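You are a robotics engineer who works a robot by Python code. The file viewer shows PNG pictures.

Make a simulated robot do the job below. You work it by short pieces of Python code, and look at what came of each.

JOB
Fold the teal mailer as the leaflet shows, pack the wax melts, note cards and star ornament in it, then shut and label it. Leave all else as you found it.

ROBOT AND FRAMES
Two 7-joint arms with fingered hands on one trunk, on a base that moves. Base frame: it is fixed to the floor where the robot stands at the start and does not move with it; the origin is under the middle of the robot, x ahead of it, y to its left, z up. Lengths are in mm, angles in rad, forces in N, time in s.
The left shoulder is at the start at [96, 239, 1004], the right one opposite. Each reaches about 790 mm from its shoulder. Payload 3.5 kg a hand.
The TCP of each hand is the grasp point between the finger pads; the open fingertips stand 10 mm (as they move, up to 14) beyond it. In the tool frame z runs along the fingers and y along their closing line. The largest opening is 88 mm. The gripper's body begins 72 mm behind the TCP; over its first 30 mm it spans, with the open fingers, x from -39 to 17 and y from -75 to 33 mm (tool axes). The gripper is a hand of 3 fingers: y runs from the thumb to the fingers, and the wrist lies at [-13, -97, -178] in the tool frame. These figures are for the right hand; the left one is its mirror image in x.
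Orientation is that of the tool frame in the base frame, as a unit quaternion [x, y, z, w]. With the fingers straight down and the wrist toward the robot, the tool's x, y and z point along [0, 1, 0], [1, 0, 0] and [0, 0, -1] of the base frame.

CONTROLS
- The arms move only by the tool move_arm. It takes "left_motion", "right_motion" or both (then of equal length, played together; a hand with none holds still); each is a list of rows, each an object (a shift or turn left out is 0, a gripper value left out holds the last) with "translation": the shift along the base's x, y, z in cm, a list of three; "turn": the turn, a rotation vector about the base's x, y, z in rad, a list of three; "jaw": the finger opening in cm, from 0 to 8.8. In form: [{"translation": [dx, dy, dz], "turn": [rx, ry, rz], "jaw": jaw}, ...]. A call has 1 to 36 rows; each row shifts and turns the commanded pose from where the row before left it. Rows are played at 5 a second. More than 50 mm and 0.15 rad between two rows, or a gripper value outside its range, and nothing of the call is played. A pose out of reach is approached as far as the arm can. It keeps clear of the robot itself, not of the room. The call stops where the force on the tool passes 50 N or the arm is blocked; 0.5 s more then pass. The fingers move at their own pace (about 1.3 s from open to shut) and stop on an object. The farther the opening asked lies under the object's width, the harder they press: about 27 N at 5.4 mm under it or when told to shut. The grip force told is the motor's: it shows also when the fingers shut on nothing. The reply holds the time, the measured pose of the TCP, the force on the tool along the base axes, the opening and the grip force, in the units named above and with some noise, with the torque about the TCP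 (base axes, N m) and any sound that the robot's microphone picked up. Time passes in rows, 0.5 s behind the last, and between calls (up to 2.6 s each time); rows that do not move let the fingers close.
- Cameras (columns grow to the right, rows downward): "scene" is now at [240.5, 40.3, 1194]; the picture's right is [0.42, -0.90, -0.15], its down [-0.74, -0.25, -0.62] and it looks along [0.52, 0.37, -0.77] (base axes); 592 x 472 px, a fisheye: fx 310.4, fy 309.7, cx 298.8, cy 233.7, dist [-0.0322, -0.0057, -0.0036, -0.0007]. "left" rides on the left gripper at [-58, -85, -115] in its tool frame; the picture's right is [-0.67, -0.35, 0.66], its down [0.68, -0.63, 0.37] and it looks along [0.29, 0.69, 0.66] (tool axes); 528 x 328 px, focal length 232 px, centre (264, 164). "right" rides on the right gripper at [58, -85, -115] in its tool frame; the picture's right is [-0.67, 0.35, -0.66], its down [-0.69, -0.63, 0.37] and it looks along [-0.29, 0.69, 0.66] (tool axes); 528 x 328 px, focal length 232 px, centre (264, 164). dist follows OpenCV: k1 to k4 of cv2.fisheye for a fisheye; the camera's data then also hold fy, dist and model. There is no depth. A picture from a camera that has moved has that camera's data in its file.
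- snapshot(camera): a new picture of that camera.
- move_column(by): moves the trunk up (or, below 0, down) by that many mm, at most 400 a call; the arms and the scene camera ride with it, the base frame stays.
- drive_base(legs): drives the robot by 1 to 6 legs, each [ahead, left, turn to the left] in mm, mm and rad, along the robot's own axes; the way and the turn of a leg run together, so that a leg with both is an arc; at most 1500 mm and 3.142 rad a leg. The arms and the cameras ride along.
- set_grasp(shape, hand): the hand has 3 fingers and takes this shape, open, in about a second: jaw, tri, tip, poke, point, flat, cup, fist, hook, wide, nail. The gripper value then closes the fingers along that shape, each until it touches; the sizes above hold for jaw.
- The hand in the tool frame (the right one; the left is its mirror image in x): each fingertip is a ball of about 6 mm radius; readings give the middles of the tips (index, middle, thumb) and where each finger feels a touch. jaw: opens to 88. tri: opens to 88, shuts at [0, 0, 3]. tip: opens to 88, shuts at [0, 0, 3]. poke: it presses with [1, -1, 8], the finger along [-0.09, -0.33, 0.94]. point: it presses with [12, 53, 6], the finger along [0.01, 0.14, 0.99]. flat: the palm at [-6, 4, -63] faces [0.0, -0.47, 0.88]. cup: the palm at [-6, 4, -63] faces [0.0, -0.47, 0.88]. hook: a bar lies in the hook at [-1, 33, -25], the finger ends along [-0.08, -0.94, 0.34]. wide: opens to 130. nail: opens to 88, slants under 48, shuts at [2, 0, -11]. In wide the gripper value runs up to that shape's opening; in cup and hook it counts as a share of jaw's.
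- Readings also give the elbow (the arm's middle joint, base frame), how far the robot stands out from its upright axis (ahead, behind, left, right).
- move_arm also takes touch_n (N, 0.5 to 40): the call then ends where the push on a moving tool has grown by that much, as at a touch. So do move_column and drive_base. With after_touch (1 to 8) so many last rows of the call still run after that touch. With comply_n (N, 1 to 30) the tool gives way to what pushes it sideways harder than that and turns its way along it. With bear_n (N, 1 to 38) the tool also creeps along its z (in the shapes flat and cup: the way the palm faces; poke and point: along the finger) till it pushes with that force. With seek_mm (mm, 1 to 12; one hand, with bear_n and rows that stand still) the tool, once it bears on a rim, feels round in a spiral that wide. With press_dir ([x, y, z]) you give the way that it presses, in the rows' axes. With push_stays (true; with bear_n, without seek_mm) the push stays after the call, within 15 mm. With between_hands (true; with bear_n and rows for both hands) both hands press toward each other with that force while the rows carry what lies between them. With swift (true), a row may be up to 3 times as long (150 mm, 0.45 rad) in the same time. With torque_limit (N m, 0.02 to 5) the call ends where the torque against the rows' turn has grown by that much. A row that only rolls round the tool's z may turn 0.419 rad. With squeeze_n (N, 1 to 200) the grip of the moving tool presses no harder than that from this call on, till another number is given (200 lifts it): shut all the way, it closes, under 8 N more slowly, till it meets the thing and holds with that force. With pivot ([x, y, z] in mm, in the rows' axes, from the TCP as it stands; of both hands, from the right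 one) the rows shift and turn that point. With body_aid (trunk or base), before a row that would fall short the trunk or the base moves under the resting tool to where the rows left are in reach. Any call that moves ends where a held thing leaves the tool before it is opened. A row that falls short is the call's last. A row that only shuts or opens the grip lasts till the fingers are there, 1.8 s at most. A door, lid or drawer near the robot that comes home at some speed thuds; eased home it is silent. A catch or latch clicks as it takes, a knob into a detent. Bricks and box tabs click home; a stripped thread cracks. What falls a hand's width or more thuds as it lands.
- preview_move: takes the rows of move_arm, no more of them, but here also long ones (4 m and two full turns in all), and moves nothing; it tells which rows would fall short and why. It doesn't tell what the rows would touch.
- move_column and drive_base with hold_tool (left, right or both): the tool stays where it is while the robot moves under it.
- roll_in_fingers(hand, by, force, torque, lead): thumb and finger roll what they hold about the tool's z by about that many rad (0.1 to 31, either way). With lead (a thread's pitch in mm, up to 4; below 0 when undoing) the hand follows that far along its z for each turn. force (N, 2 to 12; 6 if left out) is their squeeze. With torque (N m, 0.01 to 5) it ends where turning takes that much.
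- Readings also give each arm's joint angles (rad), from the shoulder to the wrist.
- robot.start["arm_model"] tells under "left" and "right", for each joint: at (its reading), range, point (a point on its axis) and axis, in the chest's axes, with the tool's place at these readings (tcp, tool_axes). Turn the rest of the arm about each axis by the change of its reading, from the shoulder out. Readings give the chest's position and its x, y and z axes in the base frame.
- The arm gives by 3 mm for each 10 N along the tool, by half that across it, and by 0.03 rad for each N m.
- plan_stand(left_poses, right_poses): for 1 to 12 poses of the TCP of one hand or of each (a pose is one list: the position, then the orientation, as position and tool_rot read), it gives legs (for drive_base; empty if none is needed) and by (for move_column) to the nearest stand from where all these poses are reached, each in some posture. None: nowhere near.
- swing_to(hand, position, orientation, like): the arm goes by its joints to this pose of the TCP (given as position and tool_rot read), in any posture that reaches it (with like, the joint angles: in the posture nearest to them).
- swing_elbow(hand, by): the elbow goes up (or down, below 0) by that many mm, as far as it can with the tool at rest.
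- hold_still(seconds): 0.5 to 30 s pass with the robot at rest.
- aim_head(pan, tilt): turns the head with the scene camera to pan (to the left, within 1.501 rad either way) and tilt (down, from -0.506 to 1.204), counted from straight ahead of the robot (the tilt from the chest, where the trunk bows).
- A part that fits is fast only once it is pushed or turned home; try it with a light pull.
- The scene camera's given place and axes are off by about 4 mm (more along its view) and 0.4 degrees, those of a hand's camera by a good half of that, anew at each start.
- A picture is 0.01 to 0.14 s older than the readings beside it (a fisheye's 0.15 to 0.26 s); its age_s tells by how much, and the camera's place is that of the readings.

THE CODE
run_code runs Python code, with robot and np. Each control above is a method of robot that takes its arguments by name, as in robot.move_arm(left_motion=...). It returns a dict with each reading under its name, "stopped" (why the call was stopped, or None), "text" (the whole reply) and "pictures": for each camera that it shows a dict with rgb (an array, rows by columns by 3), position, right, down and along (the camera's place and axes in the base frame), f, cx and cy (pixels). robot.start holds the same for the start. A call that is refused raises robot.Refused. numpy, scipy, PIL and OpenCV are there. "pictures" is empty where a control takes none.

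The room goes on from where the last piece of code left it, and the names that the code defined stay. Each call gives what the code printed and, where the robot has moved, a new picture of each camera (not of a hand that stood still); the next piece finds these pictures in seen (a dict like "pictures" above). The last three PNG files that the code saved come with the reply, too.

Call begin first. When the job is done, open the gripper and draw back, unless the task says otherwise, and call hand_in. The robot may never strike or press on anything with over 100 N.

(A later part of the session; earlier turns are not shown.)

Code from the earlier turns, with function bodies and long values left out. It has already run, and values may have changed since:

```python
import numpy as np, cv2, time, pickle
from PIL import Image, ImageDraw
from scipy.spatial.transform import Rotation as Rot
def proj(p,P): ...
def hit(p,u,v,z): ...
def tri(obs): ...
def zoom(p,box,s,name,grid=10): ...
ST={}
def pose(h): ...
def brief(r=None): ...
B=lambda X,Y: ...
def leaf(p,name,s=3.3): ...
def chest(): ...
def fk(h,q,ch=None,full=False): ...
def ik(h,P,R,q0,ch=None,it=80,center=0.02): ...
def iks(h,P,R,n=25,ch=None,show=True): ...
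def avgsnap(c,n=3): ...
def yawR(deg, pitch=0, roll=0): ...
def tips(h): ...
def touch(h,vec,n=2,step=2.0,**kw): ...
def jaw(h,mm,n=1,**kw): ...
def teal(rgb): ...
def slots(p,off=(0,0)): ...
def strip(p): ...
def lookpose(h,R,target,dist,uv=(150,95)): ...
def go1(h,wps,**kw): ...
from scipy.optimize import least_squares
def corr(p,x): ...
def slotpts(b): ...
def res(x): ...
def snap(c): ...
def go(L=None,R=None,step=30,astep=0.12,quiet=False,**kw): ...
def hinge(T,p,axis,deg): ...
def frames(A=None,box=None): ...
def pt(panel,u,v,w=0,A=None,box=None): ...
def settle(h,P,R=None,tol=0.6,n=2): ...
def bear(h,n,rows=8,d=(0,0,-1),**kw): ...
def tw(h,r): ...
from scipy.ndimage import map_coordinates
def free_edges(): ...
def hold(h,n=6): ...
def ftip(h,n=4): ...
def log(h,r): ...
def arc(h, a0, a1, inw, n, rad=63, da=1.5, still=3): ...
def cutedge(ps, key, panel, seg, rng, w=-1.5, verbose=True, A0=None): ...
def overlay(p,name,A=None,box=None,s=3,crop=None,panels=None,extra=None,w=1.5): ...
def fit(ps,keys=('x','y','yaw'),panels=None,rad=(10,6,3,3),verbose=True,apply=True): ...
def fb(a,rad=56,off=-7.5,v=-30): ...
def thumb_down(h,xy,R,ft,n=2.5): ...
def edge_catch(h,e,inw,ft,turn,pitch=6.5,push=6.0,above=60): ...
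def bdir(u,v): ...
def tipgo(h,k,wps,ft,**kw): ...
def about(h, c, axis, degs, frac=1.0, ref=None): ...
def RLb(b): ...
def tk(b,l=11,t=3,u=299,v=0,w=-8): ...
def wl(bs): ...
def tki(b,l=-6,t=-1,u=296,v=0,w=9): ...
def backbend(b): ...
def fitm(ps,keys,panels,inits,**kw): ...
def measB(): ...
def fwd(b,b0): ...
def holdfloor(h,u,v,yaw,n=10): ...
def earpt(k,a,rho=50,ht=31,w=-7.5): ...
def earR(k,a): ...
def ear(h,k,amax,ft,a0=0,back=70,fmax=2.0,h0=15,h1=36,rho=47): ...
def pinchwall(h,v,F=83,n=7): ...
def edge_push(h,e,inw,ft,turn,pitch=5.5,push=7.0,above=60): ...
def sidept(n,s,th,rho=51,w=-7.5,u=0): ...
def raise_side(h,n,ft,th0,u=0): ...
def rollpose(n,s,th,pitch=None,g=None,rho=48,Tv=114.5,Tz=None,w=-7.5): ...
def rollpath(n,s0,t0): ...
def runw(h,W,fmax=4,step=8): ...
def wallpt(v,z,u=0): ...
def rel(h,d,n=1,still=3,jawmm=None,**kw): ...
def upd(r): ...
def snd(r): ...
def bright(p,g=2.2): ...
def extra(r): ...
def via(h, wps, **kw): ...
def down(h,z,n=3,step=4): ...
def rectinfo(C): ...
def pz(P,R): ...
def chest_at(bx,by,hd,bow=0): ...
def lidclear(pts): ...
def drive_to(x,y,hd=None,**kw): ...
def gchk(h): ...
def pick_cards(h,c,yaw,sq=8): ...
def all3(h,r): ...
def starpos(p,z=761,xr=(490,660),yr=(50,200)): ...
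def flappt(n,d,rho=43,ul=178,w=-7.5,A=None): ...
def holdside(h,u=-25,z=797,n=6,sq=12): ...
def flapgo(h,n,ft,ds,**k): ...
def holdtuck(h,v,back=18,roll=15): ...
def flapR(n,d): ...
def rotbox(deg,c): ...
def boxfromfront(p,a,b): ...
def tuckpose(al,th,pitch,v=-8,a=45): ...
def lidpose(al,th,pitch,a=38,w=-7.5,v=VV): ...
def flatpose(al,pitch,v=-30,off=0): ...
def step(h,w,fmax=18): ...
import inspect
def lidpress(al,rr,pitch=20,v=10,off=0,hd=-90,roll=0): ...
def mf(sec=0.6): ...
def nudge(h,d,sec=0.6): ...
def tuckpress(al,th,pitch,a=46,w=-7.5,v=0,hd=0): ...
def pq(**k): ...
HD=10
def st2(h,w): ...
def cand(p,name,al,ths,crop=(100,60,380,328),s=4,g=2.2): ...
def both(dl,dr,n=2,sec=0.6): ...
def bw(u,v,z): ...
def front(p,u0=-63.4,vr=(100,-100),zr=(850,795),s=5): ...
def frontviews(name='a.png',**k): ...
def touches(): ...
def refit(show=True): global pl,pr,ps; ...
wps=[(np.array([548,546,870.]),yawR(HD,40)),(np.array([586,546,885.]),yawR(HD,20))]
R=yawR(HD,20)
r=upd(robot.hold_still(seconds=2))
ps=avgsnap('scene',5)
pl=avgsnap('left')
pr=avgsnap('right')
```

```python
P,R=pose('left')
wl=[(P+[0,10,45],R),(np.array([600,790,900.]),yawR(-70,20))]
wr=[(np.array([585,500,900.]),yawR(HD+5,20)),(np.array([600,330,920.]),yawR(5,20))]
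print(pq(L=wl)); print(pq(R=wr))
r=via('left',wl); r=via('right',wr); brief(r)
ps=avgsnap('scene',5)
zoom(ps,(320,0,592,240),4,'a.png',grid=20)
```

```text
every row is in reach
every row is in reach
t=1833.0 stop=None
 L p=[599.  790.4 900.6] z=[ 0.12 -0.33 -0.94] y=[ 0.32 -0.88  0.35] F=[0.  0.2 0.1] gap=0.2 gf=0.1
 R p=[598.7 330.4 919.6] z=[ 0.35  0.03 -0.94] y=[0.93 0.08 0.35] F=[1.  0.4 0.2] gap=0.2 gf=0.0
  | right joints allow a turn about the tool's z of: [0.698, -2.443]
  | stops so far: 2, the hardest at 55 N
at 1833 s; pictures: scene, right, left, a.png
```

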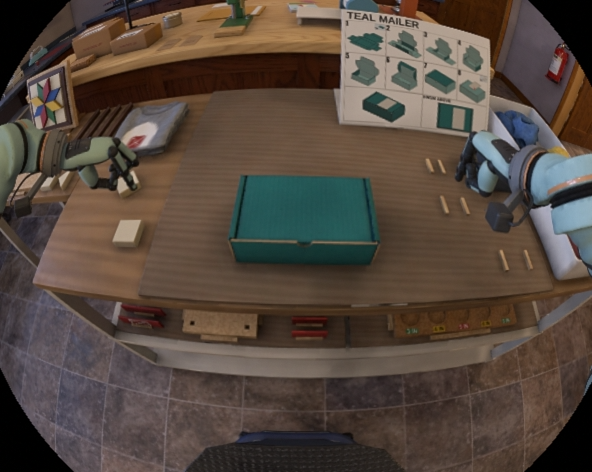

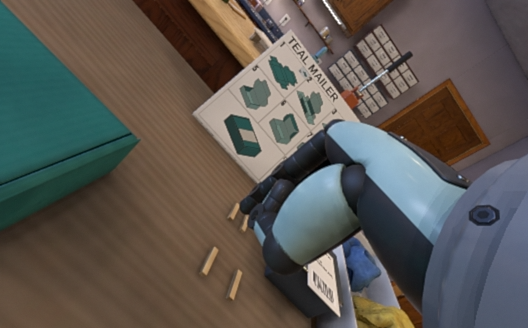

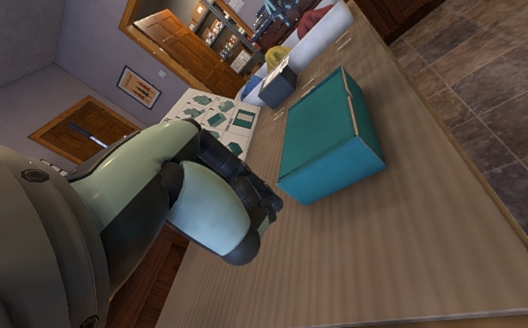

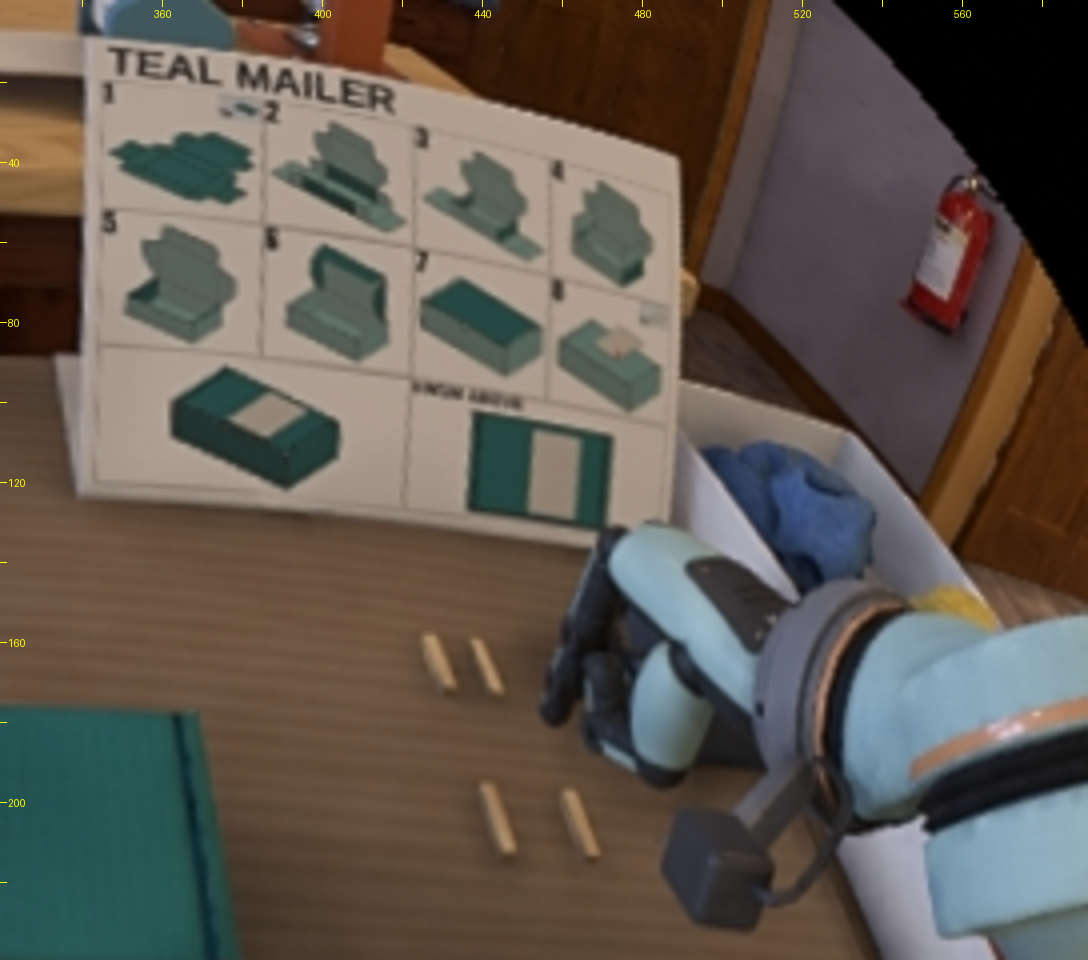

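```python
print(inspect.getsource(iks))
def flipR(hd,dn=0,roll=0):
    # tool z along heading, tilted down by dn; tool y down (thumb on top)
    M=Rot.from_matrix(np.array([[0,-1,0],[0,0,-1],[1,0,0]],float).T)
    return Rot.from_euler('z',hd,degrees=True)*Rot.from_euler('y',dn,degrees=True)*Rot.from_euler('x',roll,degrees=True)*M
print(flipR(0).as_matrix())
print(ST['right_joint angles'])
for P,R in ((np.array([640,200,920.]),flipR(0,20)),(np.array([660,107,819.]),flipR(0)),(np.array([725,107,819.]),flipR(0)),(np.array([585,528,832.]),flipR(0,9))):
    print(P); s=iks('right',P,R); print(s)
```

```text
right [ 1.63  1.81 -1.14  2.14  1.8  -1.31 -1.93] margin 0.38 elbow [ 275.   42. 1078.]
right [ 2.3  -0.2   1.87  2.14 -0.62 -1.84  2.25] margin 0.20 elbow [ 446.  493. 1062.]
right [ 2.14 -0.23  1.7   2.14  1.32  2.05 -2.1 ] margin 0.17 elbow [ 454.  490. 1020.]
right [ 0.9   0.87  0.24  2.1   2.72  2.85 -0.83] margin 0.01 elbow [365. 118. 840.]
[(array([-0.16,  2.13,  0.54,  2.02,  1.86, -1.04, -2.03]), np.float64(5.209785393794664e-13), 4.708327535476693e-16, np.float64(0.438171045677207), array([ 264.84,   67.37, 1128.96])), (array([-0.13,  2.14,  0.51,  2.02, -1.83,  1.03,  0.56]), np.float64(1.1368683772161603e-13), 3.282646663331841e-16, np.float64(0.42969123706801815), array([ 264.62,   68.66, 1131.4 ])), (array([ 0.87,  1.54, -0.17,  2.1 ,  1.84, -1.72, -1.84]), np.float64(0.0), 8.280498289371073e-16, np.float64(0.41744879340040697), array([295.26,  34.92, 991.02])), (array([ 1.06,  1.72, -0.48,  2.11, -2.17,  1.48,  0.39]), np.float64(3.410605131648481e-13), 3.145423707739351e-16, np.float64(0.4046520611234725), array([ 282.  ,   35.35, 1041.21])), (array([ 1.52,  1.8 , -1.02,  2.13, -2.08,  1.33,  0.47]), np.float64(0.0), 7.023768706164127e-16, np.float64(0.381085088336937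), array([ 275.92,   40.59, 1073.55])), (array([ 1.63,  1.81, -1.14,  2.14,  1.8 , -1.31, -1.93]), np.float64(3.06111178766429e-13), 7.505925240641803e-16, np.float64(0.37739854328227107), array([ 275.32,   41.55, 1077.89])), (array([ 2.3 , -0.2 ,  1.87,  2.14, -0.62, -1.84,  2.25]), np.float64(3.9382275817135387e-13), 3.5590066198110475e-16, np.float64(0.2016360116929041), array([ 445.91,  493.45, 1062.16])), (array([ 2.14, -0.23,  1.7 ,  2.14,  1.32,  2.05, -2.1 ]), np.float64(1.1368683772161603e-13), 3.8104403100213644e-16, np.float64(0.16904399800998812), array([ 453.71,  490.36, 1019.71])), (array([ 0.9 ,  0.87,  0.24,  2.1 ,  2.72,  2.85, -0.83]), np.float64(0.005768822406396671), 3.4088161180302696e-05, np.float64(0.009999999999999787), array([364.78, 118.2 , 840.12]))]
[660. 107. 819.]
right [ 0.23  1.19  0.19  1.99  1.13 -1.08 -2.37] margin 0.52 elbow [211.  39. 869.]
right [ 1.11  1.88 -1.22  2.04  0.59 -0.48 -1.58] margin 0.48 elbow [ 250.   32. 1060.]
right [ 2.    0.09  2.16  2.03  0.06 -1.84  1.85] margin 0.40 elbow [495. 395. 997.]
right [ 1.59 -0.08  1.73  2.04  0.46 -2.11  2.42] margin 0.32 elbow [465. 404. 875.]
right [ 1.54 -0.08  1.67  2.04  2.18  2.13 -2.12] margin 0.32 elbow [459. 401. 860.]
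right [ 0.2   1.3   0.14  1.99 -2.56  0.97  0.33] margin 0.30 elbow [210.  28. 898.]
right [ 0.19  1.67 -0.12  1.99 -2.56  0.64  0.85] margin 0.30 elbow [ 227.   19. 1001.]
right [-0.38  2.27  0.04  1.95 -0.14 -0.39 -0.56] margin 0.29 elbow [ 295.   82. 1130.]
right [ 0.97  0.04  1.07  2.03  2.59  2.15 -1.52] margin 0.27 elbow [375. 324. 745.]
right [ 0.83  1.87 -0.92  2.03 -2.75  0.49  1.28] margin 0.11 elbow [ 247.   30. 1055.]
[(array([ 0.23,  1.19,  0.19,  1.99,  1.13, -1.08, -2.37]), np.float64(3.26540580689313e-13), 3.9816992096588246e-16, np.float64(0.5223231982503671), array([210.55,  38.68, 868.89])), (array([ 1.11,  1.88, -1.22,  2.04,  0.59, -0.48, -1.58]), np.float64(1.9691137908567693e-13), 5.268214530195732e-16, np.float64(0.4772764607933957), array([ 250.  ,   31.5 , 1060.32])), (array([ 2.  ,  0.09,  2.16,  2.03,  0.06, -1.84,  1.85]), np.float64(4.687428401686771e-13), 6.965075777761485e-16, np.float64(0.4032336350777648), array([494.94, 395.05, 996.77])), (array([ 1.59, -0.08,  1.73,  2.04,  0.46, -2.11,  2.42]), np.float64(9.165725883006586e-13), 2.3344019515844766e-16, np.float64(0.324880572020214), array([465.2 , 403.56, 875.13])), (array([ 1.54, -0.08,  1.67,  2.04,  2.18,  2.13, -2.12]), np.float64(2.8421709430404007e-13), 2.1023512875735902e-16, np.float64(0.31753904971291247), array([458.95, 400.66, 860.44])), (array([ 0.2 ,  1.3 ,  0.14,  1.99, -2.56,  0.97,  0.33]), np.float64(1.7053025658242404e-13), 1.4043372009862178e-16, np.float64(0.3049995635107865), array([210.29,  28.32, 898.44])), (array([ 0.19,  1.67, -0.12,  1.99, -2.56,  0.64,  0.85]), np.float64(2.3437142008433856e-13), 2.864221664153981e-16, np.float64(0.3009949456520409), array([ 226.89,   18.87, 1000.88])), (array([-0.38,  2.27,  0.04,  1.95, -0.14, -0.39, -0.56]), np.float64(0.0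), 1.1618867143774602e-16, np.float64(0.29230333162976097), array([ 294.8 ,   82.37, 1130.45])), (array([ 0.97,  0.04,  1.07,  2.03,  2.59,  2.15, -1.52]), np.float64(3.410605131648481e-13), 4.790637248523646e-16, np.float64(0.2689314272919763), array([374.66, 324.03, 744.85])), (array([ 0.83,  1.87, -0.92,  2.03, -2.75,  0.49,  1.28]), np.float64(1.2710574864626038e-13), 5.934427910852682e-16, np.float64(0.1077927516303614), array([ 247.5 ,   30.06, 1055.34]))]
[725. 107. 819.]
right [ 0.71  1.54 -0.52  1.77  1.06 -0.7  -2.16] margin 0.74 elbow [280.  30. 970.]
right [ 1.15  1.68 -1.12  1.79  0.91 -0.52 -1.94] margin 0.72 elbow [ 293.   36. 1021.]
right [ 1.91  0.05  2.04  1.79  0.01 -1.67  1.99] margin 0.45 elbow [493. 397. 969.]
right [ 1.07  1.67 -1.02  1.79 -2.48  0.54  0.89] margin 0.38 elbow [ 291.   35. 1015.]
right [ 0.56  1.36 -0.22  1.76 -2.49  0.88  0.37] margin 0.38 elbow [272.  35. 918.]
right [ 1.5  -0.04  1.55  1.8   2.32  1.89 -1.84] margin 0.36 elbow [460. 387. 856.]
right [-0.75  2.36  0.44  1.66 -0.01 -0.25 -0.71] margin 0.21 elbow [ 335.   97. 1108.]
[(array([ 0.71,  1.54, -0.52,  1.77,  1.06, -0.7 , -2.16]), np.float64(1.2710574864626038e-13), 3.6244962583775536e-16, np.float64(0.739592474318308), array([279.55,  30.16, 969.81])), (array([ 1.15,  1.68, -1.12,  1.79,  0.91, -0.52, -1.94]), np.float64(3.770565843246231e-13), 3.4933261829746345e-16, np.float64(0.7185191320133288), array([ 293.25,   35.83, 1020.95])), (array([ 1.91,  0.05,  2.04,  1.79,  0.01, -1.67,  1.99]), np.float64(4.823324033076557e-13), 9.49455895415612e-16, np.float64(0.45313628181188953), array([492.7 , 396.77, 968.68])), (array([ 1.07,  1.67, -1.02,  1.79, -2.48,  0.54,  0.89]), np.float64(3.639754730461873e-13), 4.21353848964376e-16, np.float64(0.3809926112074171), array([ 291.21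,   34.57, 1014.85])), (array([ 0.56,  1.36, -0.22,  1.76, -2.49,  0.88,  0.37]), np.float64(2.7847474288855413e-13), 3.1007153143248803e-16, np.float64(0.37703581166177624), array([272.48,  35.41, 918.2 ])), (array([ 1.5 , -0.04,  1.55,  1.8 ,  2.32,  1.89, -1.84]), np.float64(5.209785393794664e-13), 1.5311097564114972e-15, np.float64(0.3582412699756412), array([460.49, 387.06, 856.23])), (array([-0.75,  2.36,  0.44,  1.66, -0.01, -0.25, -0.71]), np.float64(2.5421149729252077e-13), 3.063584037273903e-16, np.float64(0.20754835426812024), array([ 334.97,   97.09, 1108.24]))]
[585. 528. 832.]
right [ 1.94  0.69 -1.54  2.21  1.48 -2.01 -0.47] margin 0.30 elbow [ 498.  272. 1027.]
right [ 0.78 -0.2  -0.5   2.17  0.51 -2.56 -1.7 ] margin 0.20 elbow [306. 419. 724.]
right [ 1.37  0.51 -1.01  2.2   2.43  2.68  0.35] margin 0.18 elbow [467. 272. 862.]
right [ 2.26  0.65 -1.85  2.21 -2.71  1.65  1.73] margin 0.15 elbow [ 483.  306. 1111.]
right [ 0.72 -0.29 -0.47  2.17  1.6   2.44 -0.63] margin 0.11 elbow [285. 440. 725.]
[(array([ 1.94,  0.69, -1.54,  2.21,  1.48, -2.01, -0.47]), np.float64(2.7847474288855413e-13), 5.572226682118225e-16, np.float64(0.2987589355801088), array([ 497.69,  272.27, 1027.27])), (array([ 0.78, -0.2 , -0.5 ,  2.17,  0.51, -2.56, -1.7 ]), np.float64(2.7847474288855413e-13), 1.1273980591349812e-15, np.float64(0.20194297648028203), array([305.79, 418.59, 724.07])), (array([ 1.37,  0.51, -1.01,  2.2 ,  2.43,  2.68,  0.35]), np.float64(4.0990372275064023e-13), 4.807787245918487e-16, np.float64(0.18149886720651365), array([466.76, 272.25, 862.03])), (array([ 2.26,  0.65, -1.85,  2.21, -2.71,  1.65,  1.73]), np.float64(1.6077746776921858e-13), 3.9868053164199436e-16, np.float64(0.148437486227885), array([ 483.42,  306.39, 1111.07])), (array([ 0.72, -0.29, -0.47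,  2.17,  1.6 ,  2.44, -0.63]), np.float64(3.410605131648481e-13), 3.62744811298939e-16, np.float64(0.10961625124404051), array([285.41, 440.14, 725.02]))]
at 1833 s; pictures: none, as the robot has not moved
```

```python
r=upd(robot.set_grasp(shape='jaw',hand='right')); print(r['right_finger_gap'],r['right_fingertips'])
r=via('right',[(np.array([610,280,960.]),yawR(5,30))]); brief(r)
q0=np.array(ST['right_joint angles']); print(q0)
Pt,Rt=np.array([630,170,930.]),flipR(0,20)
q1,e,ea,m,el=ik('right',Pt,Rt,[0.87,1.54,-0.17,2.1,1.6,-1.4,-1.9]); print(q1,e,m,el)
for s in np.linspace(0,1,9):
    p,Rm,pts,axs=fk('right',q0+(q1-q0)*s,None,True); print(p.round(0),(p+Rm@[58,-85,-115]).round(0),(p+Rm@[0,55,0]).round(0),pts[3].round(0))
```

```text
78.4 [[5.1, 46.2, 2.3], [-8.7, 42.8, 4.4], [0.4, -46.8, 1.8]]
t=1835.7 stop=None
 L p=[599.8 790.1 900.3] z=[ 0.12 -0.33 -0.94] y=[ 0.32 -0.88  0.35] F=[-0.2 -0.5  0.1] gap=0.2 gf=0.0
 R p=[609.7 282.2 959.9] z=[ 0.49  0.04 -0.87] y=[0.87 0.07 0.5 ] F=[ 0.1 -0.7  0.7] gap=87.5 gf=0.0
  | right joints allow a turn about the tool's z of: [0.873, -5.236]
  | stops so far: 2, the hardest at 55 N
[ 0.76  1.24  0.13  2.39  1.32 -1.69  1.33]
[ 0.66  1.73 -0.04  2.06  1.89 -1.51 -2.  ] 3.770565843246231e-13 0.44946605776034376 [ 258.62   28.34 1033.1 ]
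[607. 281. 962.] [ 472.  328. 1020.] [655. 285. 989.] [311.  52. 908.]
[607. 260. 946.] [467. 303. 994.] [654. 282. 966.] [304.  46. 922.]
[608. 239. 936.] [462. 269. 979.] [649. 274. 943.] [297.  40. 937.]
[610. 218. 930.] [463. 230. 975.] [643. 262. 922.] [291.  35. 953.]
[614. 201. 929.] [469. 192. 982.] [635. 246. 905.] [284.  32. 969.]
[619. 188. 929.] [483. 159. 996.] [627. 228. 892.] [277.  29. 984.]
[624. 178. 930.] [ 503.  134. 1014.] [620. 208. 884.] [ 271.   28. 1001.]
[628. 173. 930.] [ 526.  118. 1032.] [615. 189. 879.] [ 265.   28. 1017.]
[630. 170. 930.] [ 551.  112. 1049.] [611. 170. 878.] [ 259.   28. 1033.]
at 1836 s; pictures: scene, right
```

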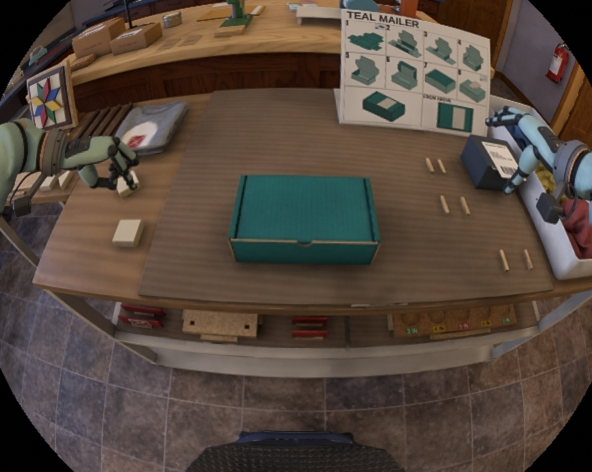

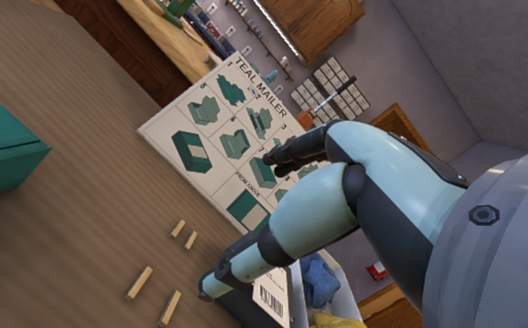

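```python
r=upd(robot.swing_to(hand='right',position=Pt.tolist(),orientation=Rt.as_quat().tolist(),like=q1.tolist())); brief(r); print(ST['right_joint angles'],ST['right_elbow'])
pr=avgsnap('right'); ps=avgsnap('scene')
Image.fromarray(pr['rgb']).resize((1584,984),Image.BICUBIC).save('a.png')
L1=pr
```

```text
t=1839.5 stop=None
 L p=[599.6 789.9 900.5] z=[ 0.12 -0.33 -0.94] y=[ 0.32 -0.88  0.35] F=[-0.2 -0.6 -0.6] gap=0.2 gf=0.0
 R p=[629.2 170.7 929.1] z=[ 0.94 -0.01 -0.35] y=[-0.35 -0.   -0.94] F=[ 0.3  0.9 -0.6] gap=87.5 gf=0.1
  | stops so far: 2, the hardest at 55 N
[0.648, 1.759, -0.028, 2.068, 1.904, -1.484, -2.0] [258.9, 32.3, 1040.2]
at 1840 s; pictures: scene, right, a.png
```

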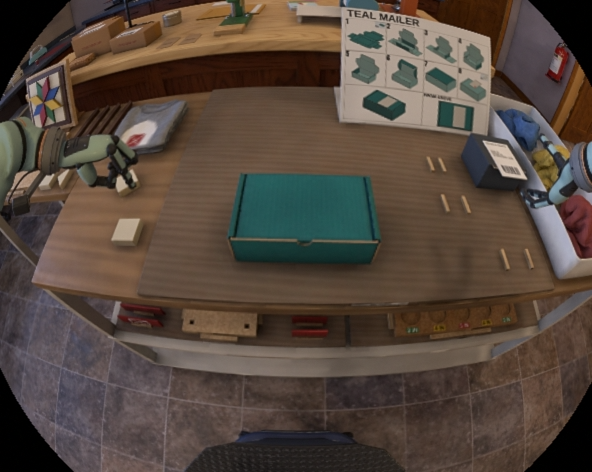

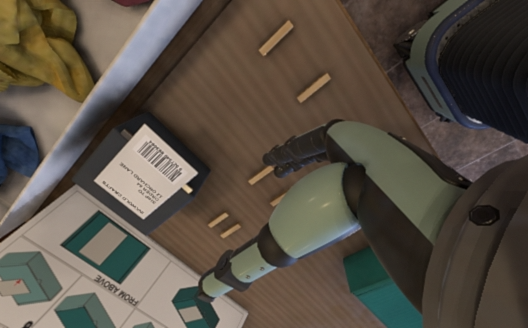

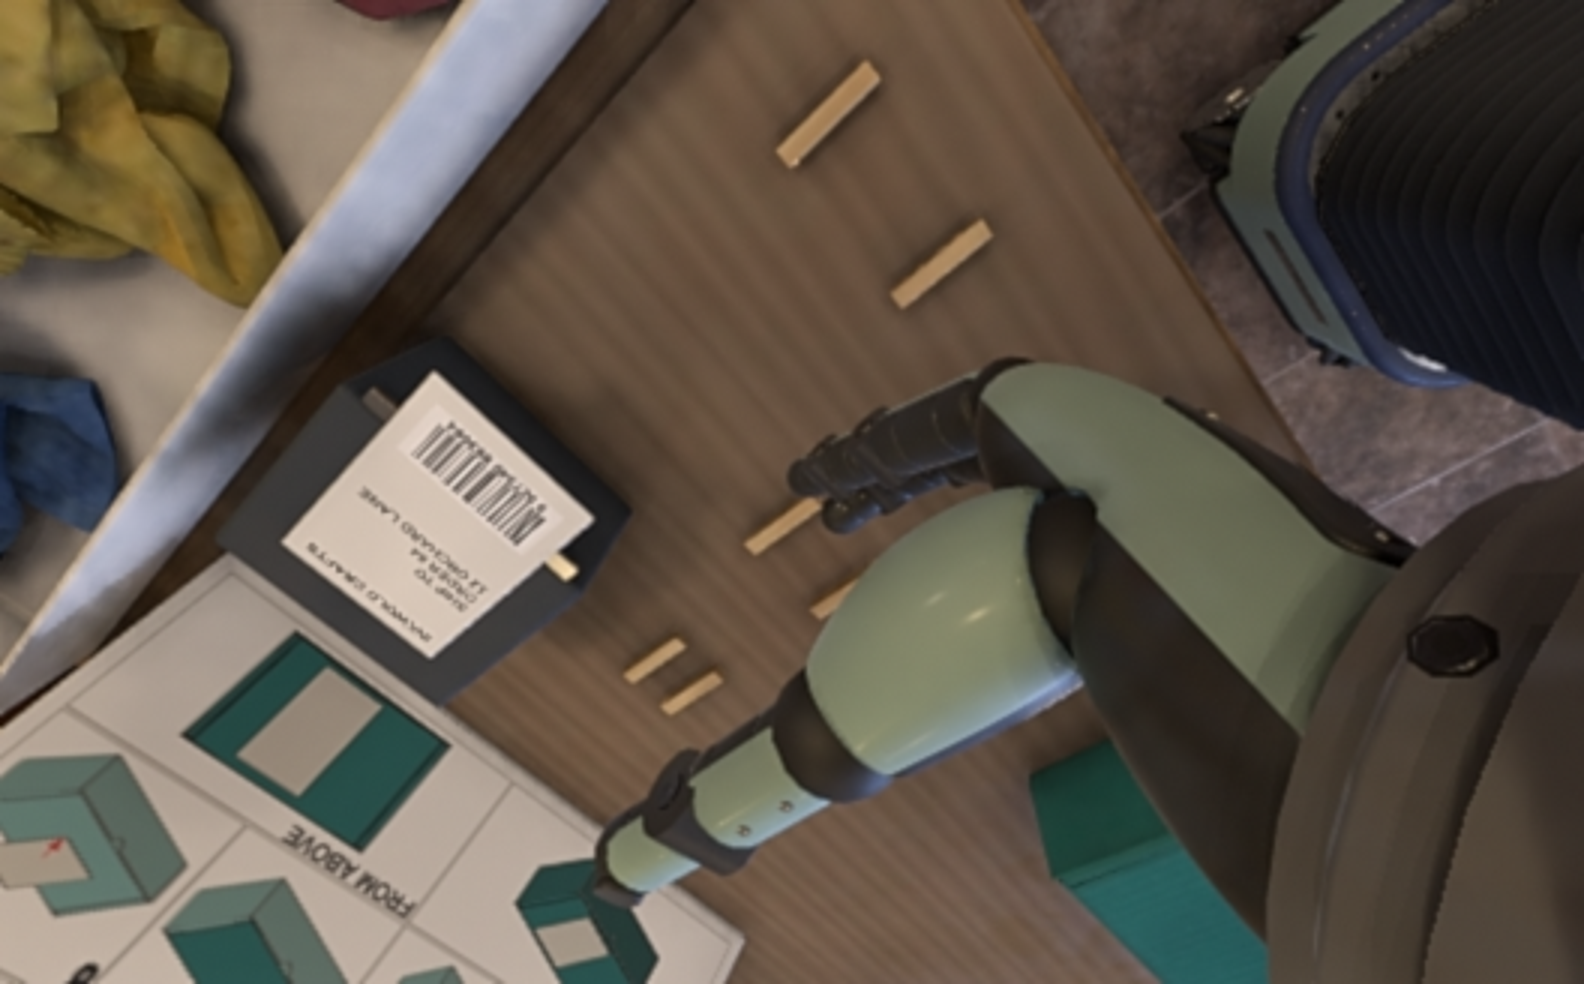

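```python
wps=[(np.array([650,115,850.]),flipR(0,5),36)]
print(pq(R=wps))
r=via('right',wps); brief(r); print(ST['right_joint angles'],ST['right_elbow'])
r=upd(robot.hold_still(seconds=0.8))
L2=avgsnap('right',4)
zoom(L1,(60,100,230,245),7,'a.png',grid=10)
Image.fromarray(L2['rgb']).resize((1584,984),Image.BICUBIC).save('b.png')
```

```text
every row is in reach
t=1841.5 stop=None
 L p=[599.8 789.8 900.3] z=[ 0.12 -0.32 -0.94] y=[ 0.32 -0.88  0.35] F=[-0.3 -0.1  0.2] gap=0.2 gf=0.1
 R p=[651.8 114.3 850.5] z=[ 1.    0.   -0.08] y=[-0.08  0.   -1.  ] F=[-0.1  1.4 -0.5] gap=36.2 gf=0.1
  | right joints allow a turn about the tool's z of: [6.283, -3.142]
  | stops so far: 2, the hardest at 55 N
[0.209, 1.375, 0.22, 2.033, 1.306, -1.148, -2.258] [213.8, 26.9, 927.5]
at 1842 s; pictures: scene, right, a.png, b.png
```

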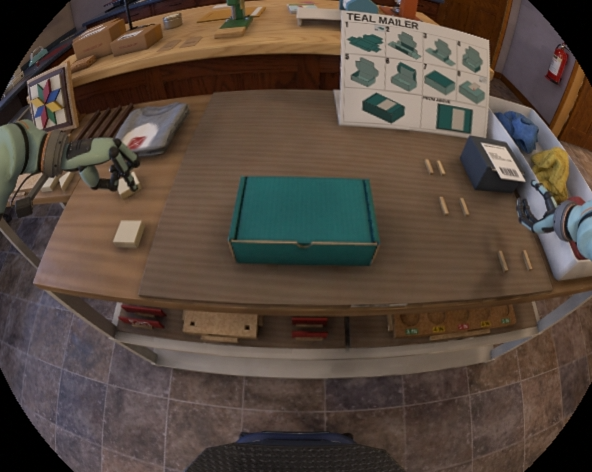

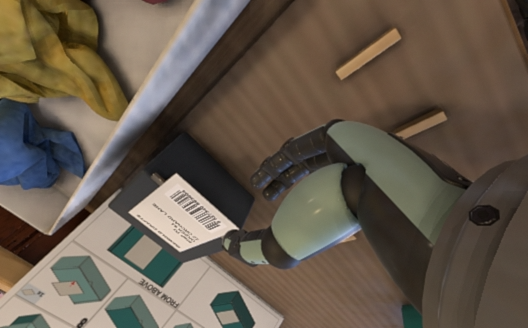

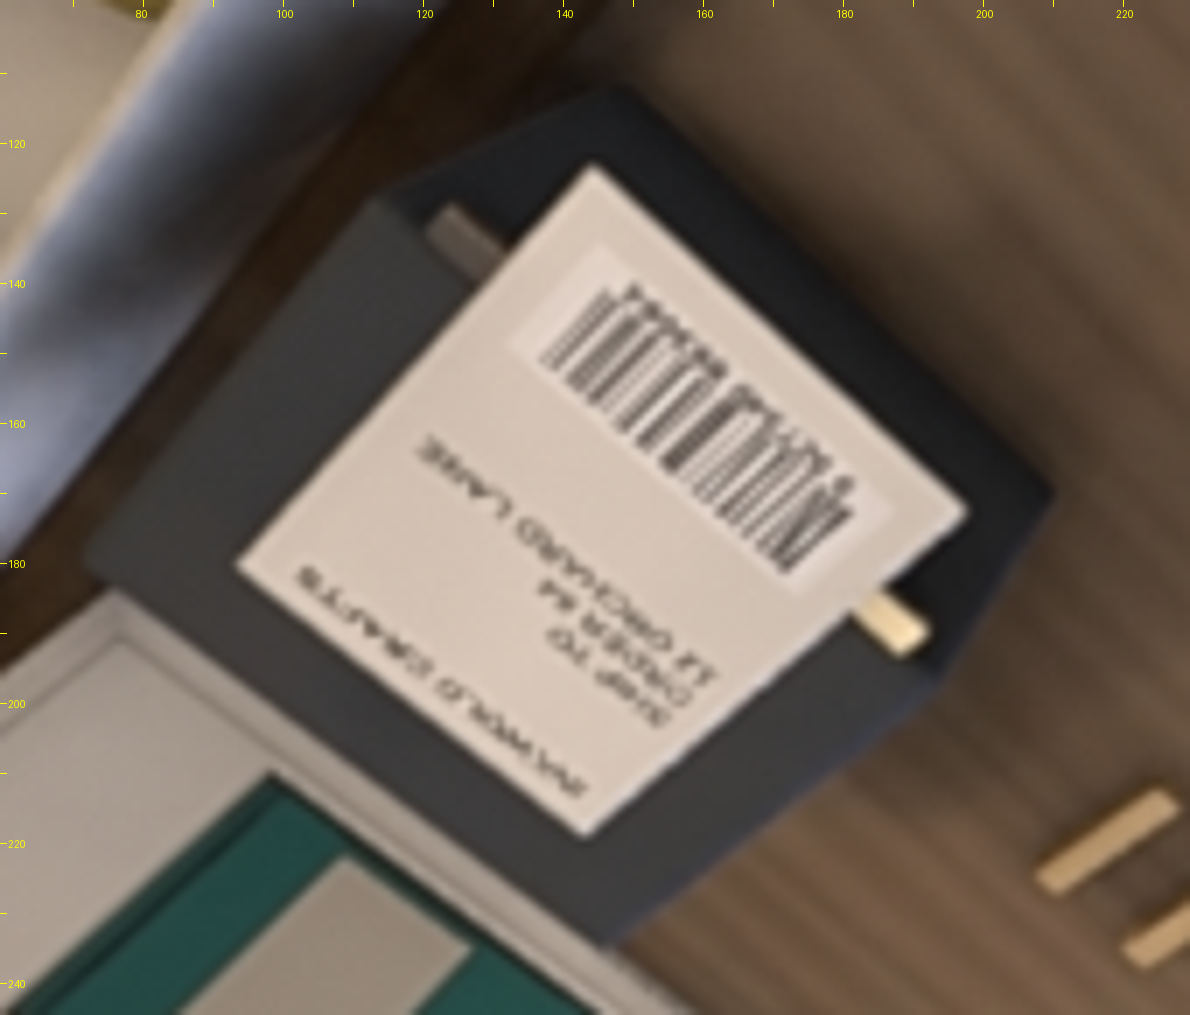

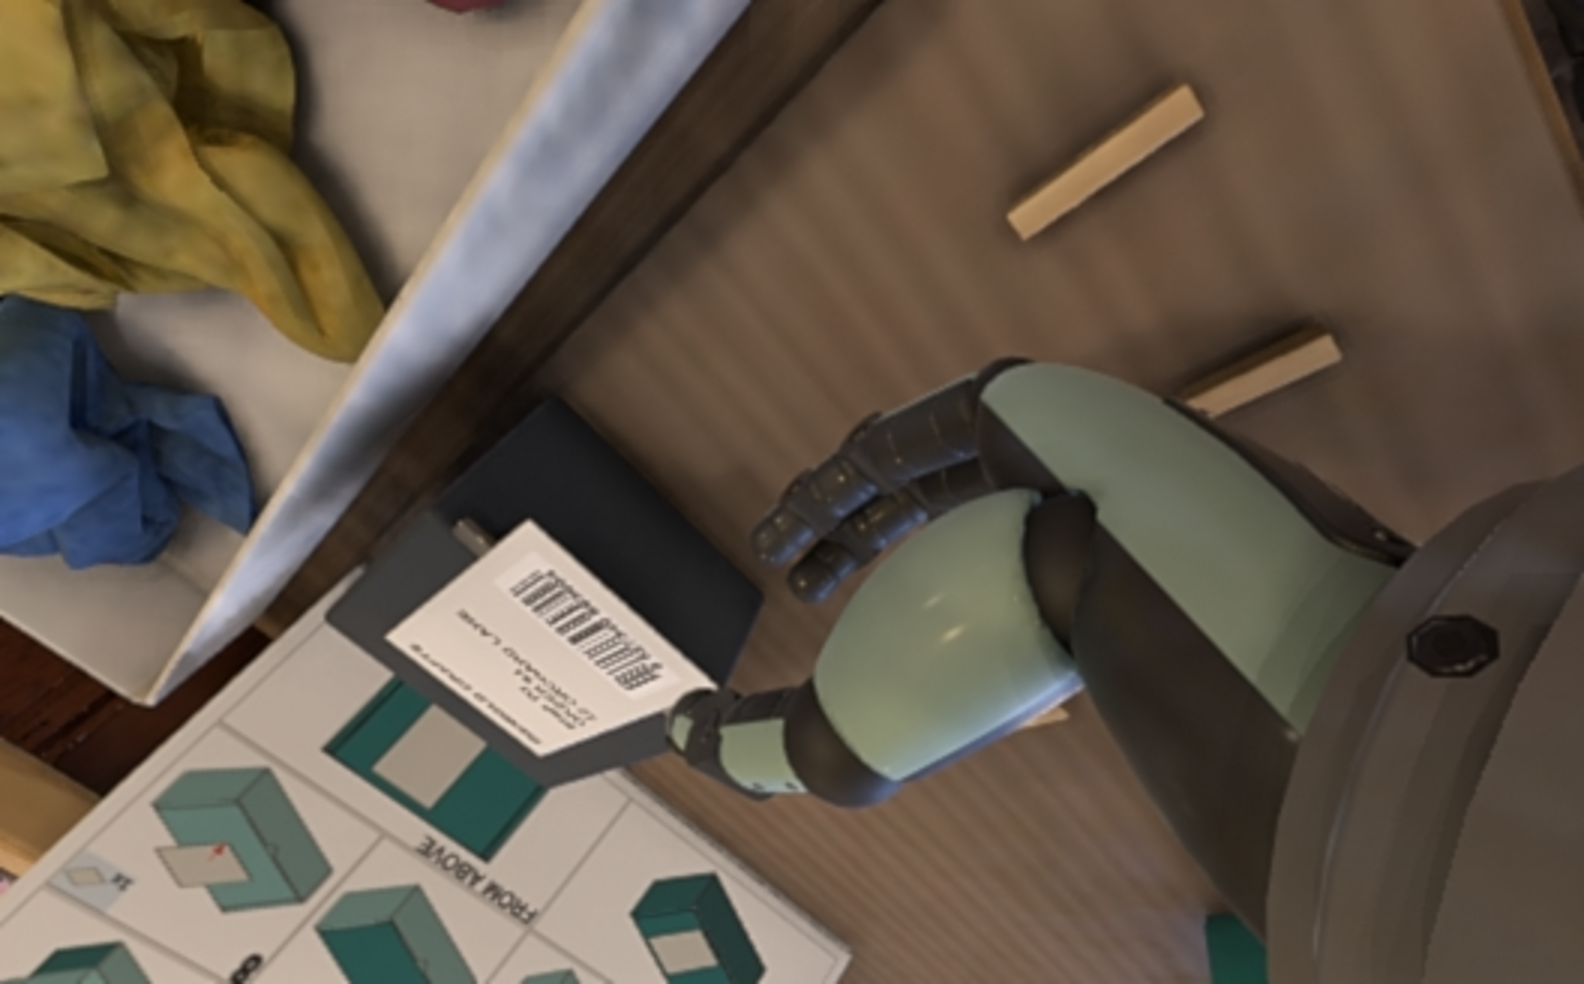

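```python
c1=[(144.1,122.5),(197.8,172.6),(142.9,219.2),(92.9,180.2)]; c2=[(175.8,172.5),(239.8,229.0),(179.5,251.5),(127.8,211.5)]
for a,b in zip(c1,c2): print(tri([(L1,*a),(L2,*b)]))
print('bar', hit(L1,60+450/7-.5,100+203/7-.5,819), hit(L1,60+930/7-.5,100+630/7-.5,819), 'bar back',hit(L1,60+425/7-.5,100+235/7-.5,819))
def lumi(p): return p['rgb'].astype(float).min(2)/255
def labfit(pics,x0,free=(0,1,2,3,4,5),rad=(5,3,2),thr=0.2,show=None):
    # x = cx,cy,cz,yaw,pitch,roll,L,W
    x0=np.array(x0,float); free=list(free)
    def pts(x):
        R=Rot.from_euler('ZYX',x[3:6],degrees=True); t=np.linspace(-.44,.44,18); o=np.ones_like(t); z=0*t
        P=np.vstack([np.c_[-o*x[6]/2,t*x[7],z],np.c_[o*x[6]/2,t*x[7],z],np.c_[t*x[6],-o*x[7]/2,z],np.c_[t*x[6],o*x[7]/2,z]])
        N=np.vstack([np.c_[-o,z,z],np.c_[o,z,z],np.c_[z,-o,z],np.c_[z,o,z]]); T=np.c_[N[:,1],-N[:,0],N[:,2]]
        return R.apply(P)+x[:3],R.apply(N),R.apply(T)
    x=x0.copy()
    for R_ in rad:
        P,N,T=pts(x); obs=[]
        for p in pics:
            I=lumi(p); uv=proj(p,P); tg=proj(p,P+T)-uv; n=np.c_[tg[:,1],-tg[:,0]]; n/=np.linalg.norm(n,axis=1)[:,None]; n*=np.sign(((proj(p,P+N)-uv)*n).sum(1))[:,None]
            s=np.arange(-R_-2,R_+2.01,.25); idx=[];tgt=[]
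            for i in range(len(P)):
                if not np.isfinite(uv[i]).all(): continue
                q=uv[i]+s[:,None]*n[i]; pr_=map_coordinates(I,[q[:,1],q[:,0]],order=3,prefilter=False); g=pr_[:-8]-pr_[8:]; j=np.argmax(g)
                if g[j]>thr and 0<j<len(g)-1: idx.append(i); tgt.append(q[j+4])
            if idx: obs.append((p,np.array(idx),np.array(tgt),n[idx]))
        def rs(y):
            xx=x.copy(); xx[free]=y; P=pts(xx)[0]
            return np.concatenate([((proj(p,P[i])-t)*n).sum(1) for p,i,t,n in obs]+[(y-x0[free])*0.01])
        sol=least_squares(rs,x[free],loss='cauchy',f_scale=0.6); x[free]=sol.x
    print('label',x.round(1),'n',[np.bincount(o[1]//18,minlength=4).tolist() for o in obs],'med',np.median(np.abs(sol.fun)).round(2))
    if show:
        p=pics[-1]; uv=proj(p,pts(x)[0]); lo=np.maximum(np.nanmin(uv,0)-30,0).astype(int); hi=np.minimum(np.nanmax(uv,0)+30,p['rgb'].shape[1::-1]).astype(int); s=int(max(2,1000//max(hi-lo)))
        I=zoom(p,(*lo,*hi),s,show,grid=20); d=ImageDraw.Draw(I)
        for a in (uv-lo+.5)*s: d.ellipse([a[0]-2,a[1]-2,a[0]+2,a[1]+2],outline=(255,0,0))
        I.save(show)
    return x
LB=labfit([L1,L2],[771,107,819,0,0,0,115,78],free=range(8),show='a.png')
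```

```text
(array([711.11,  67.7 , 826.47]), [0.2, 0.2])
(array([712.86, 144.3 , 826.41]), [0.2, 0.2])
(array([828.29, 142.47, 826.31]), [0.4, 0.4])
(array([827.07,  65.89, 825.53]), [0.3, 0.3])
bar [740.3   54.63 819.  ] [742.49 156.39 819.  ] bar back [748.42  54.74 819.  ]
label [768.6 105.1 827.1  -0.8  -0.3   0.3 113.8  76.1] n [[18, 18, 18, 16], [18, 18, 18, 18]] med 0.21
at 1842 s; pictures: a.png
```

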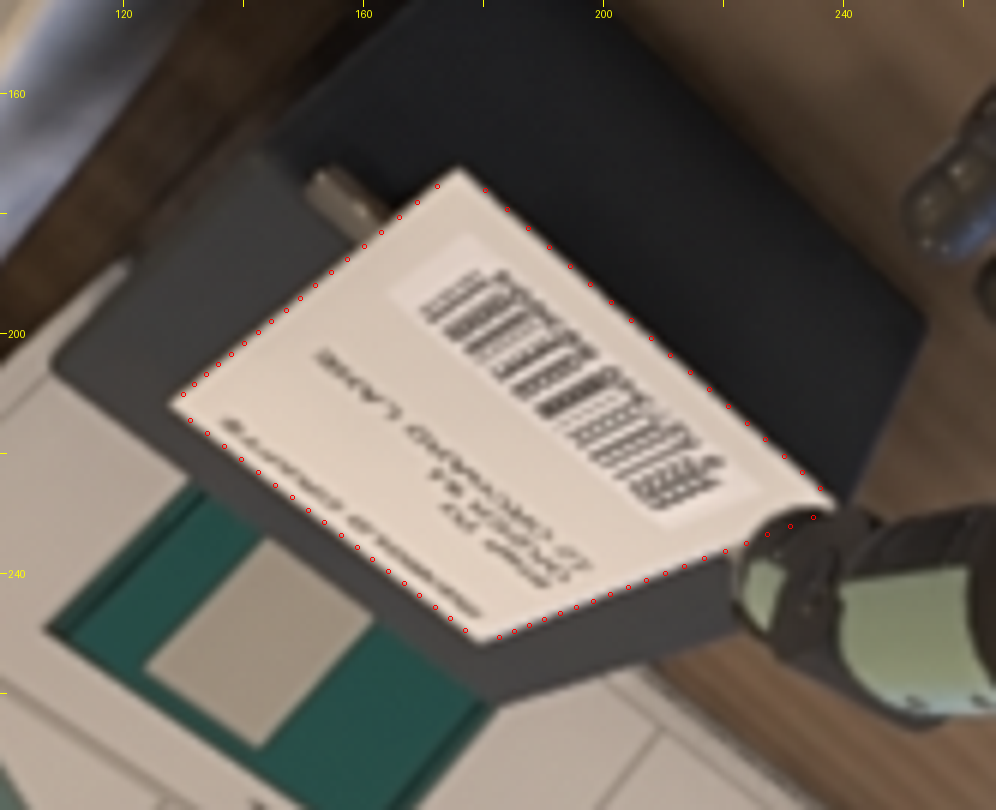

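```python
Rg=flipR(-0.8,0)
wps=[(np.array([660,106,828.]),Rg,36),(np.array([692,106,826.5]),Rg,36)]
print(pq(R=wps+[(np.array([721,106,826.5]),Rg)]))
r=via('right',wps); brief(r); print(ST['right_joint angles'],ST['right_elbow'])
r=upd(robot.hold_still(seconds=0.8)); print(ftip('right'))
L3=avgsnap('right',4); ps=avgsnap('scene',4)
LB=labfit([L1,L2,L3],LB,free=range(8),show='a.png')
x=labfit([L3],[*LB[:6],114.3,76.2],free=(0,1,2,3))
x=labfit([L1,L3,ps],LB,free=range(8))
```

```text
every row is in reach
t=1843.8 stop=None
 L p=[600.4 790.  899.7] z=[ 0.12 -0.32 -0.94] y=[ 0.32 -0.88  0.35] F=[-0.4  0.2  0.3] gap=0.2 gf=0.1
 R p=[691.1 105.6 826.9] z=[ 1.   -0.01  0.  ] y=[ 0. -0. -1.] F=[ 0.3 -1.6  0.2] gap=36.2 gf=0.0
  | right joints allow a turn about the tool's z of: [6.283, -3.316]
  | stops so far: 2, the hardest at 55 N
[0.367, 1.257, 0.072, 1.902, 1.14, -1.054, -2.335] [237.9, 36.1, 887.3]
[[  5.   23.3   2.3]
 [ -9.1  24.6   3.7]
 [ -0.8 -24.5   3.1]]
label [769.  105.4 826.6  -0.8  -0.2   0.4 114.1  76.1] n [[18, 18, 18, 16], [18, 18, 18, 18], [15, 18, 18, 9]] med 0.26
label [768.2 106.  826.3  -0.8  -0.2   0.4 114.3  76.2] n [[14, 18, 18, 9]] med 0.01
label [769.6 105.9 825.5  -0.9  -0.8   0.2 113.4  76.2] n [[18, 18, 18, 16], [15, 18, 18, 9], [17, 18, 16, 18]] med 0.44
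at 1847 s; pictures: scene, right, a.png
```

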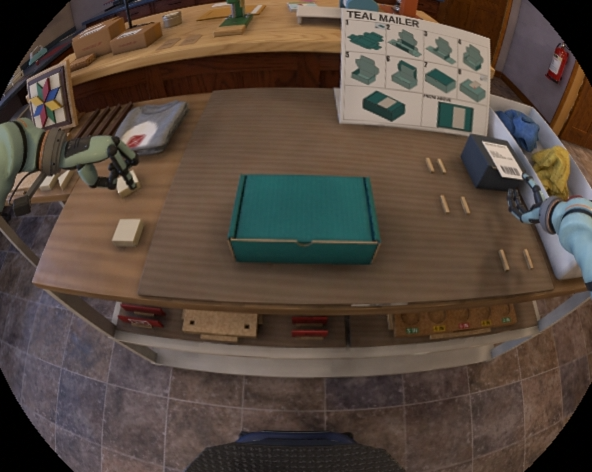

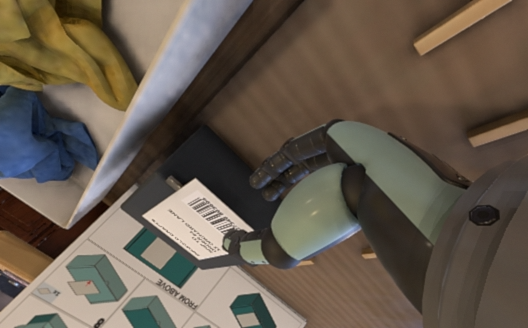

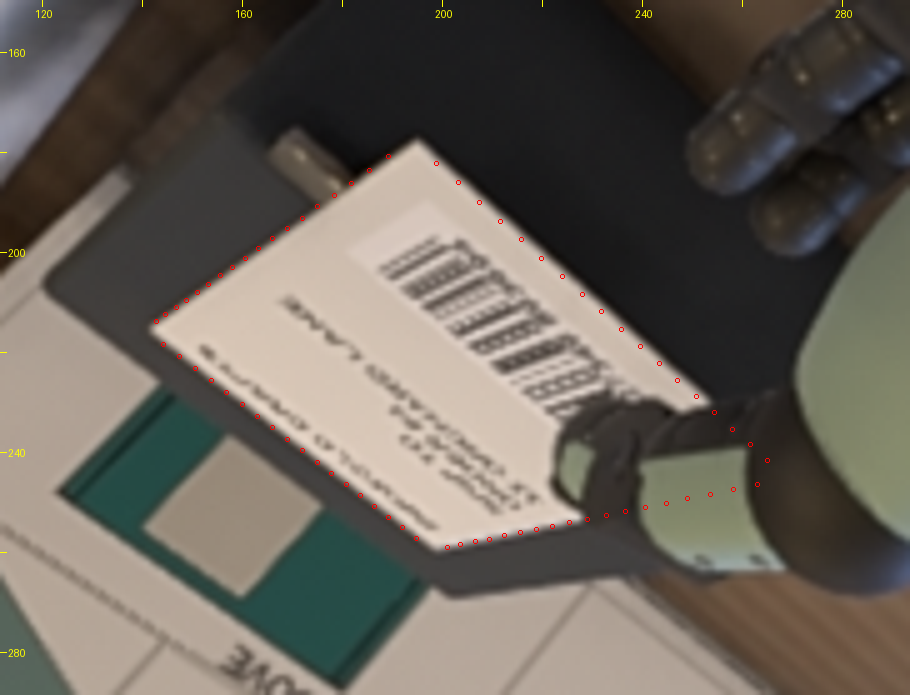

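```python
r=go1('right',[(np.array([720.5,106,826.3]),Rg)],step=6,touch_n=4); 
settle('right',np.array([720.5,106,826.3]),Rg); print(pose('right')[0], mf()[1])
for j in (20,10):
    r=upd(robot.move_arm(right_motion=[{'jaw':j/10},{},{}],squeeze_n=10)); print(r['right_finger_gap'],r['right_gripper_force'],r.get('right_mean force'),r.get('right_touch'))
pr=avgsnap('right'); zoom(pr,(140,130,340,300),5,'a.png',grid=20)
```

```text
t=1848.2 stop=None
 L p=[600.7 790.1 899.4] z=[ 0.12 -0.32 -0.94] y=[ 0.32 -0.88  0.35] F=[-0.3  0.   0. ] gap=0.2 gf=0.1
 R p=[720.8 106.5 825.7] z=[ 1.   -0.02 -0.01] y=[-0.01  0.   -1.  ] F=[0.  0.1 0.2] gap=36.2 gf=0.0
  | right joints allow a turn about the tool's z of: [6.283, -3.491]
  | stops so far: 2, the hardest at 55 N
[720.3 104.5 826.2] [ 0.04 -0.11  0.16]
21.3 0.1 [0.09, 0.04, -0.03] None
10.7 0.0 [0.07, 0.07, 0.03] None
at 1854 s; pictures: scene, right, a.png
```

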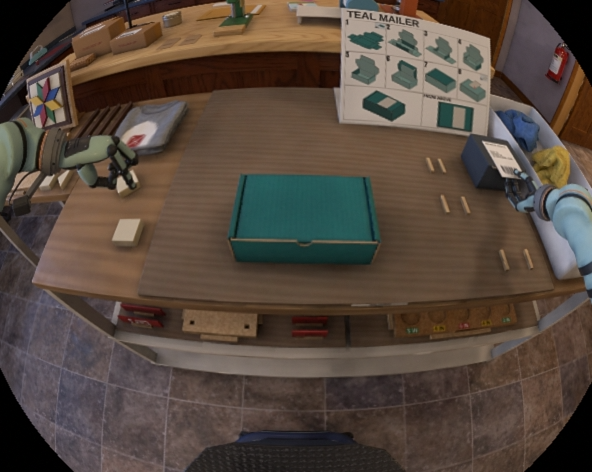

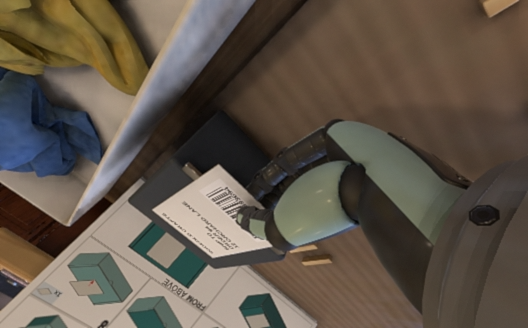

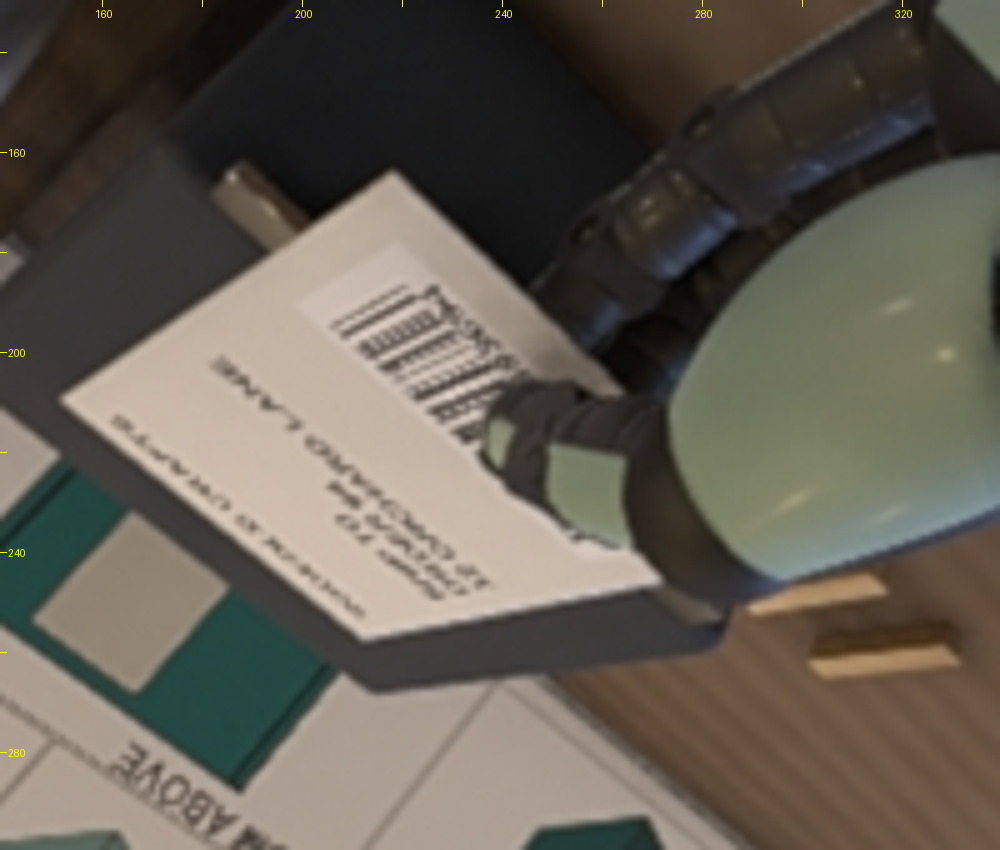

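```python
for j in (5,0):
    r=upd(robot.move_arm(right_motion=[{'jaw':j/10},{},{},{},{}],squeeze_n=10)); print(r['right_finger_gap'],r['right_gripper_force'],r.get('right_mean force'),r.get('right_touch'),r['right_fingertips'],r['right_moment'])
r=upd(robot.hold_still(seconds=1)); print(r['right_finger_gap'],r['right_gripper_force'],r.get('right_mean force'),r.get('right_touch'),ftip('right'))
pr=avgsnap('right'); x=labfit([pr],[*LB[:6],114.3,76.2],show='a.png')
```

```text
6.7 9.3 [0.03, 0.21, -0.02] [[4.3, 1.0, 0.7], [-10.6, 2.0, 0.6], [1.1, 1.0, 1.3]] [[5.0, 4.6, 2.9], [-8.8, 7.0, 2.2], [0.4, -4.3, 0.0]] [-0.04, 0.05, -0.05]
6.7 10.0 [-0.13, -0.2, -0.14] [[4.1, 0.7, 1.0], [-10.1, 2.9, 1.4], [0.5, 0.9, 1.6]] [[5.0, 4.6, 2.9], [-8.8, 7.0, 2.2], [0.4, -4.3, 0.0]] [0.01, -0.04, -0.01]
6.7 10.1 [0.25, -0.24, 0.05] [[4.3, 1.4, 1.1], [-8.9, 2.3, 1.3], [0.7, 1.0, 1.3]] [[ 5.    4.6   2.9 ]
 [-9.53  6.47  1.9 ]
 [ 0.15 -3.95  0.6 ]]
label [768.9 105.4 833.1  -2.   -8.5  -1.4 114.3  76.2] n [[8, 17, 16, 13]] med 0.03
at 1860 s; pictures: scene, right, a.png
```

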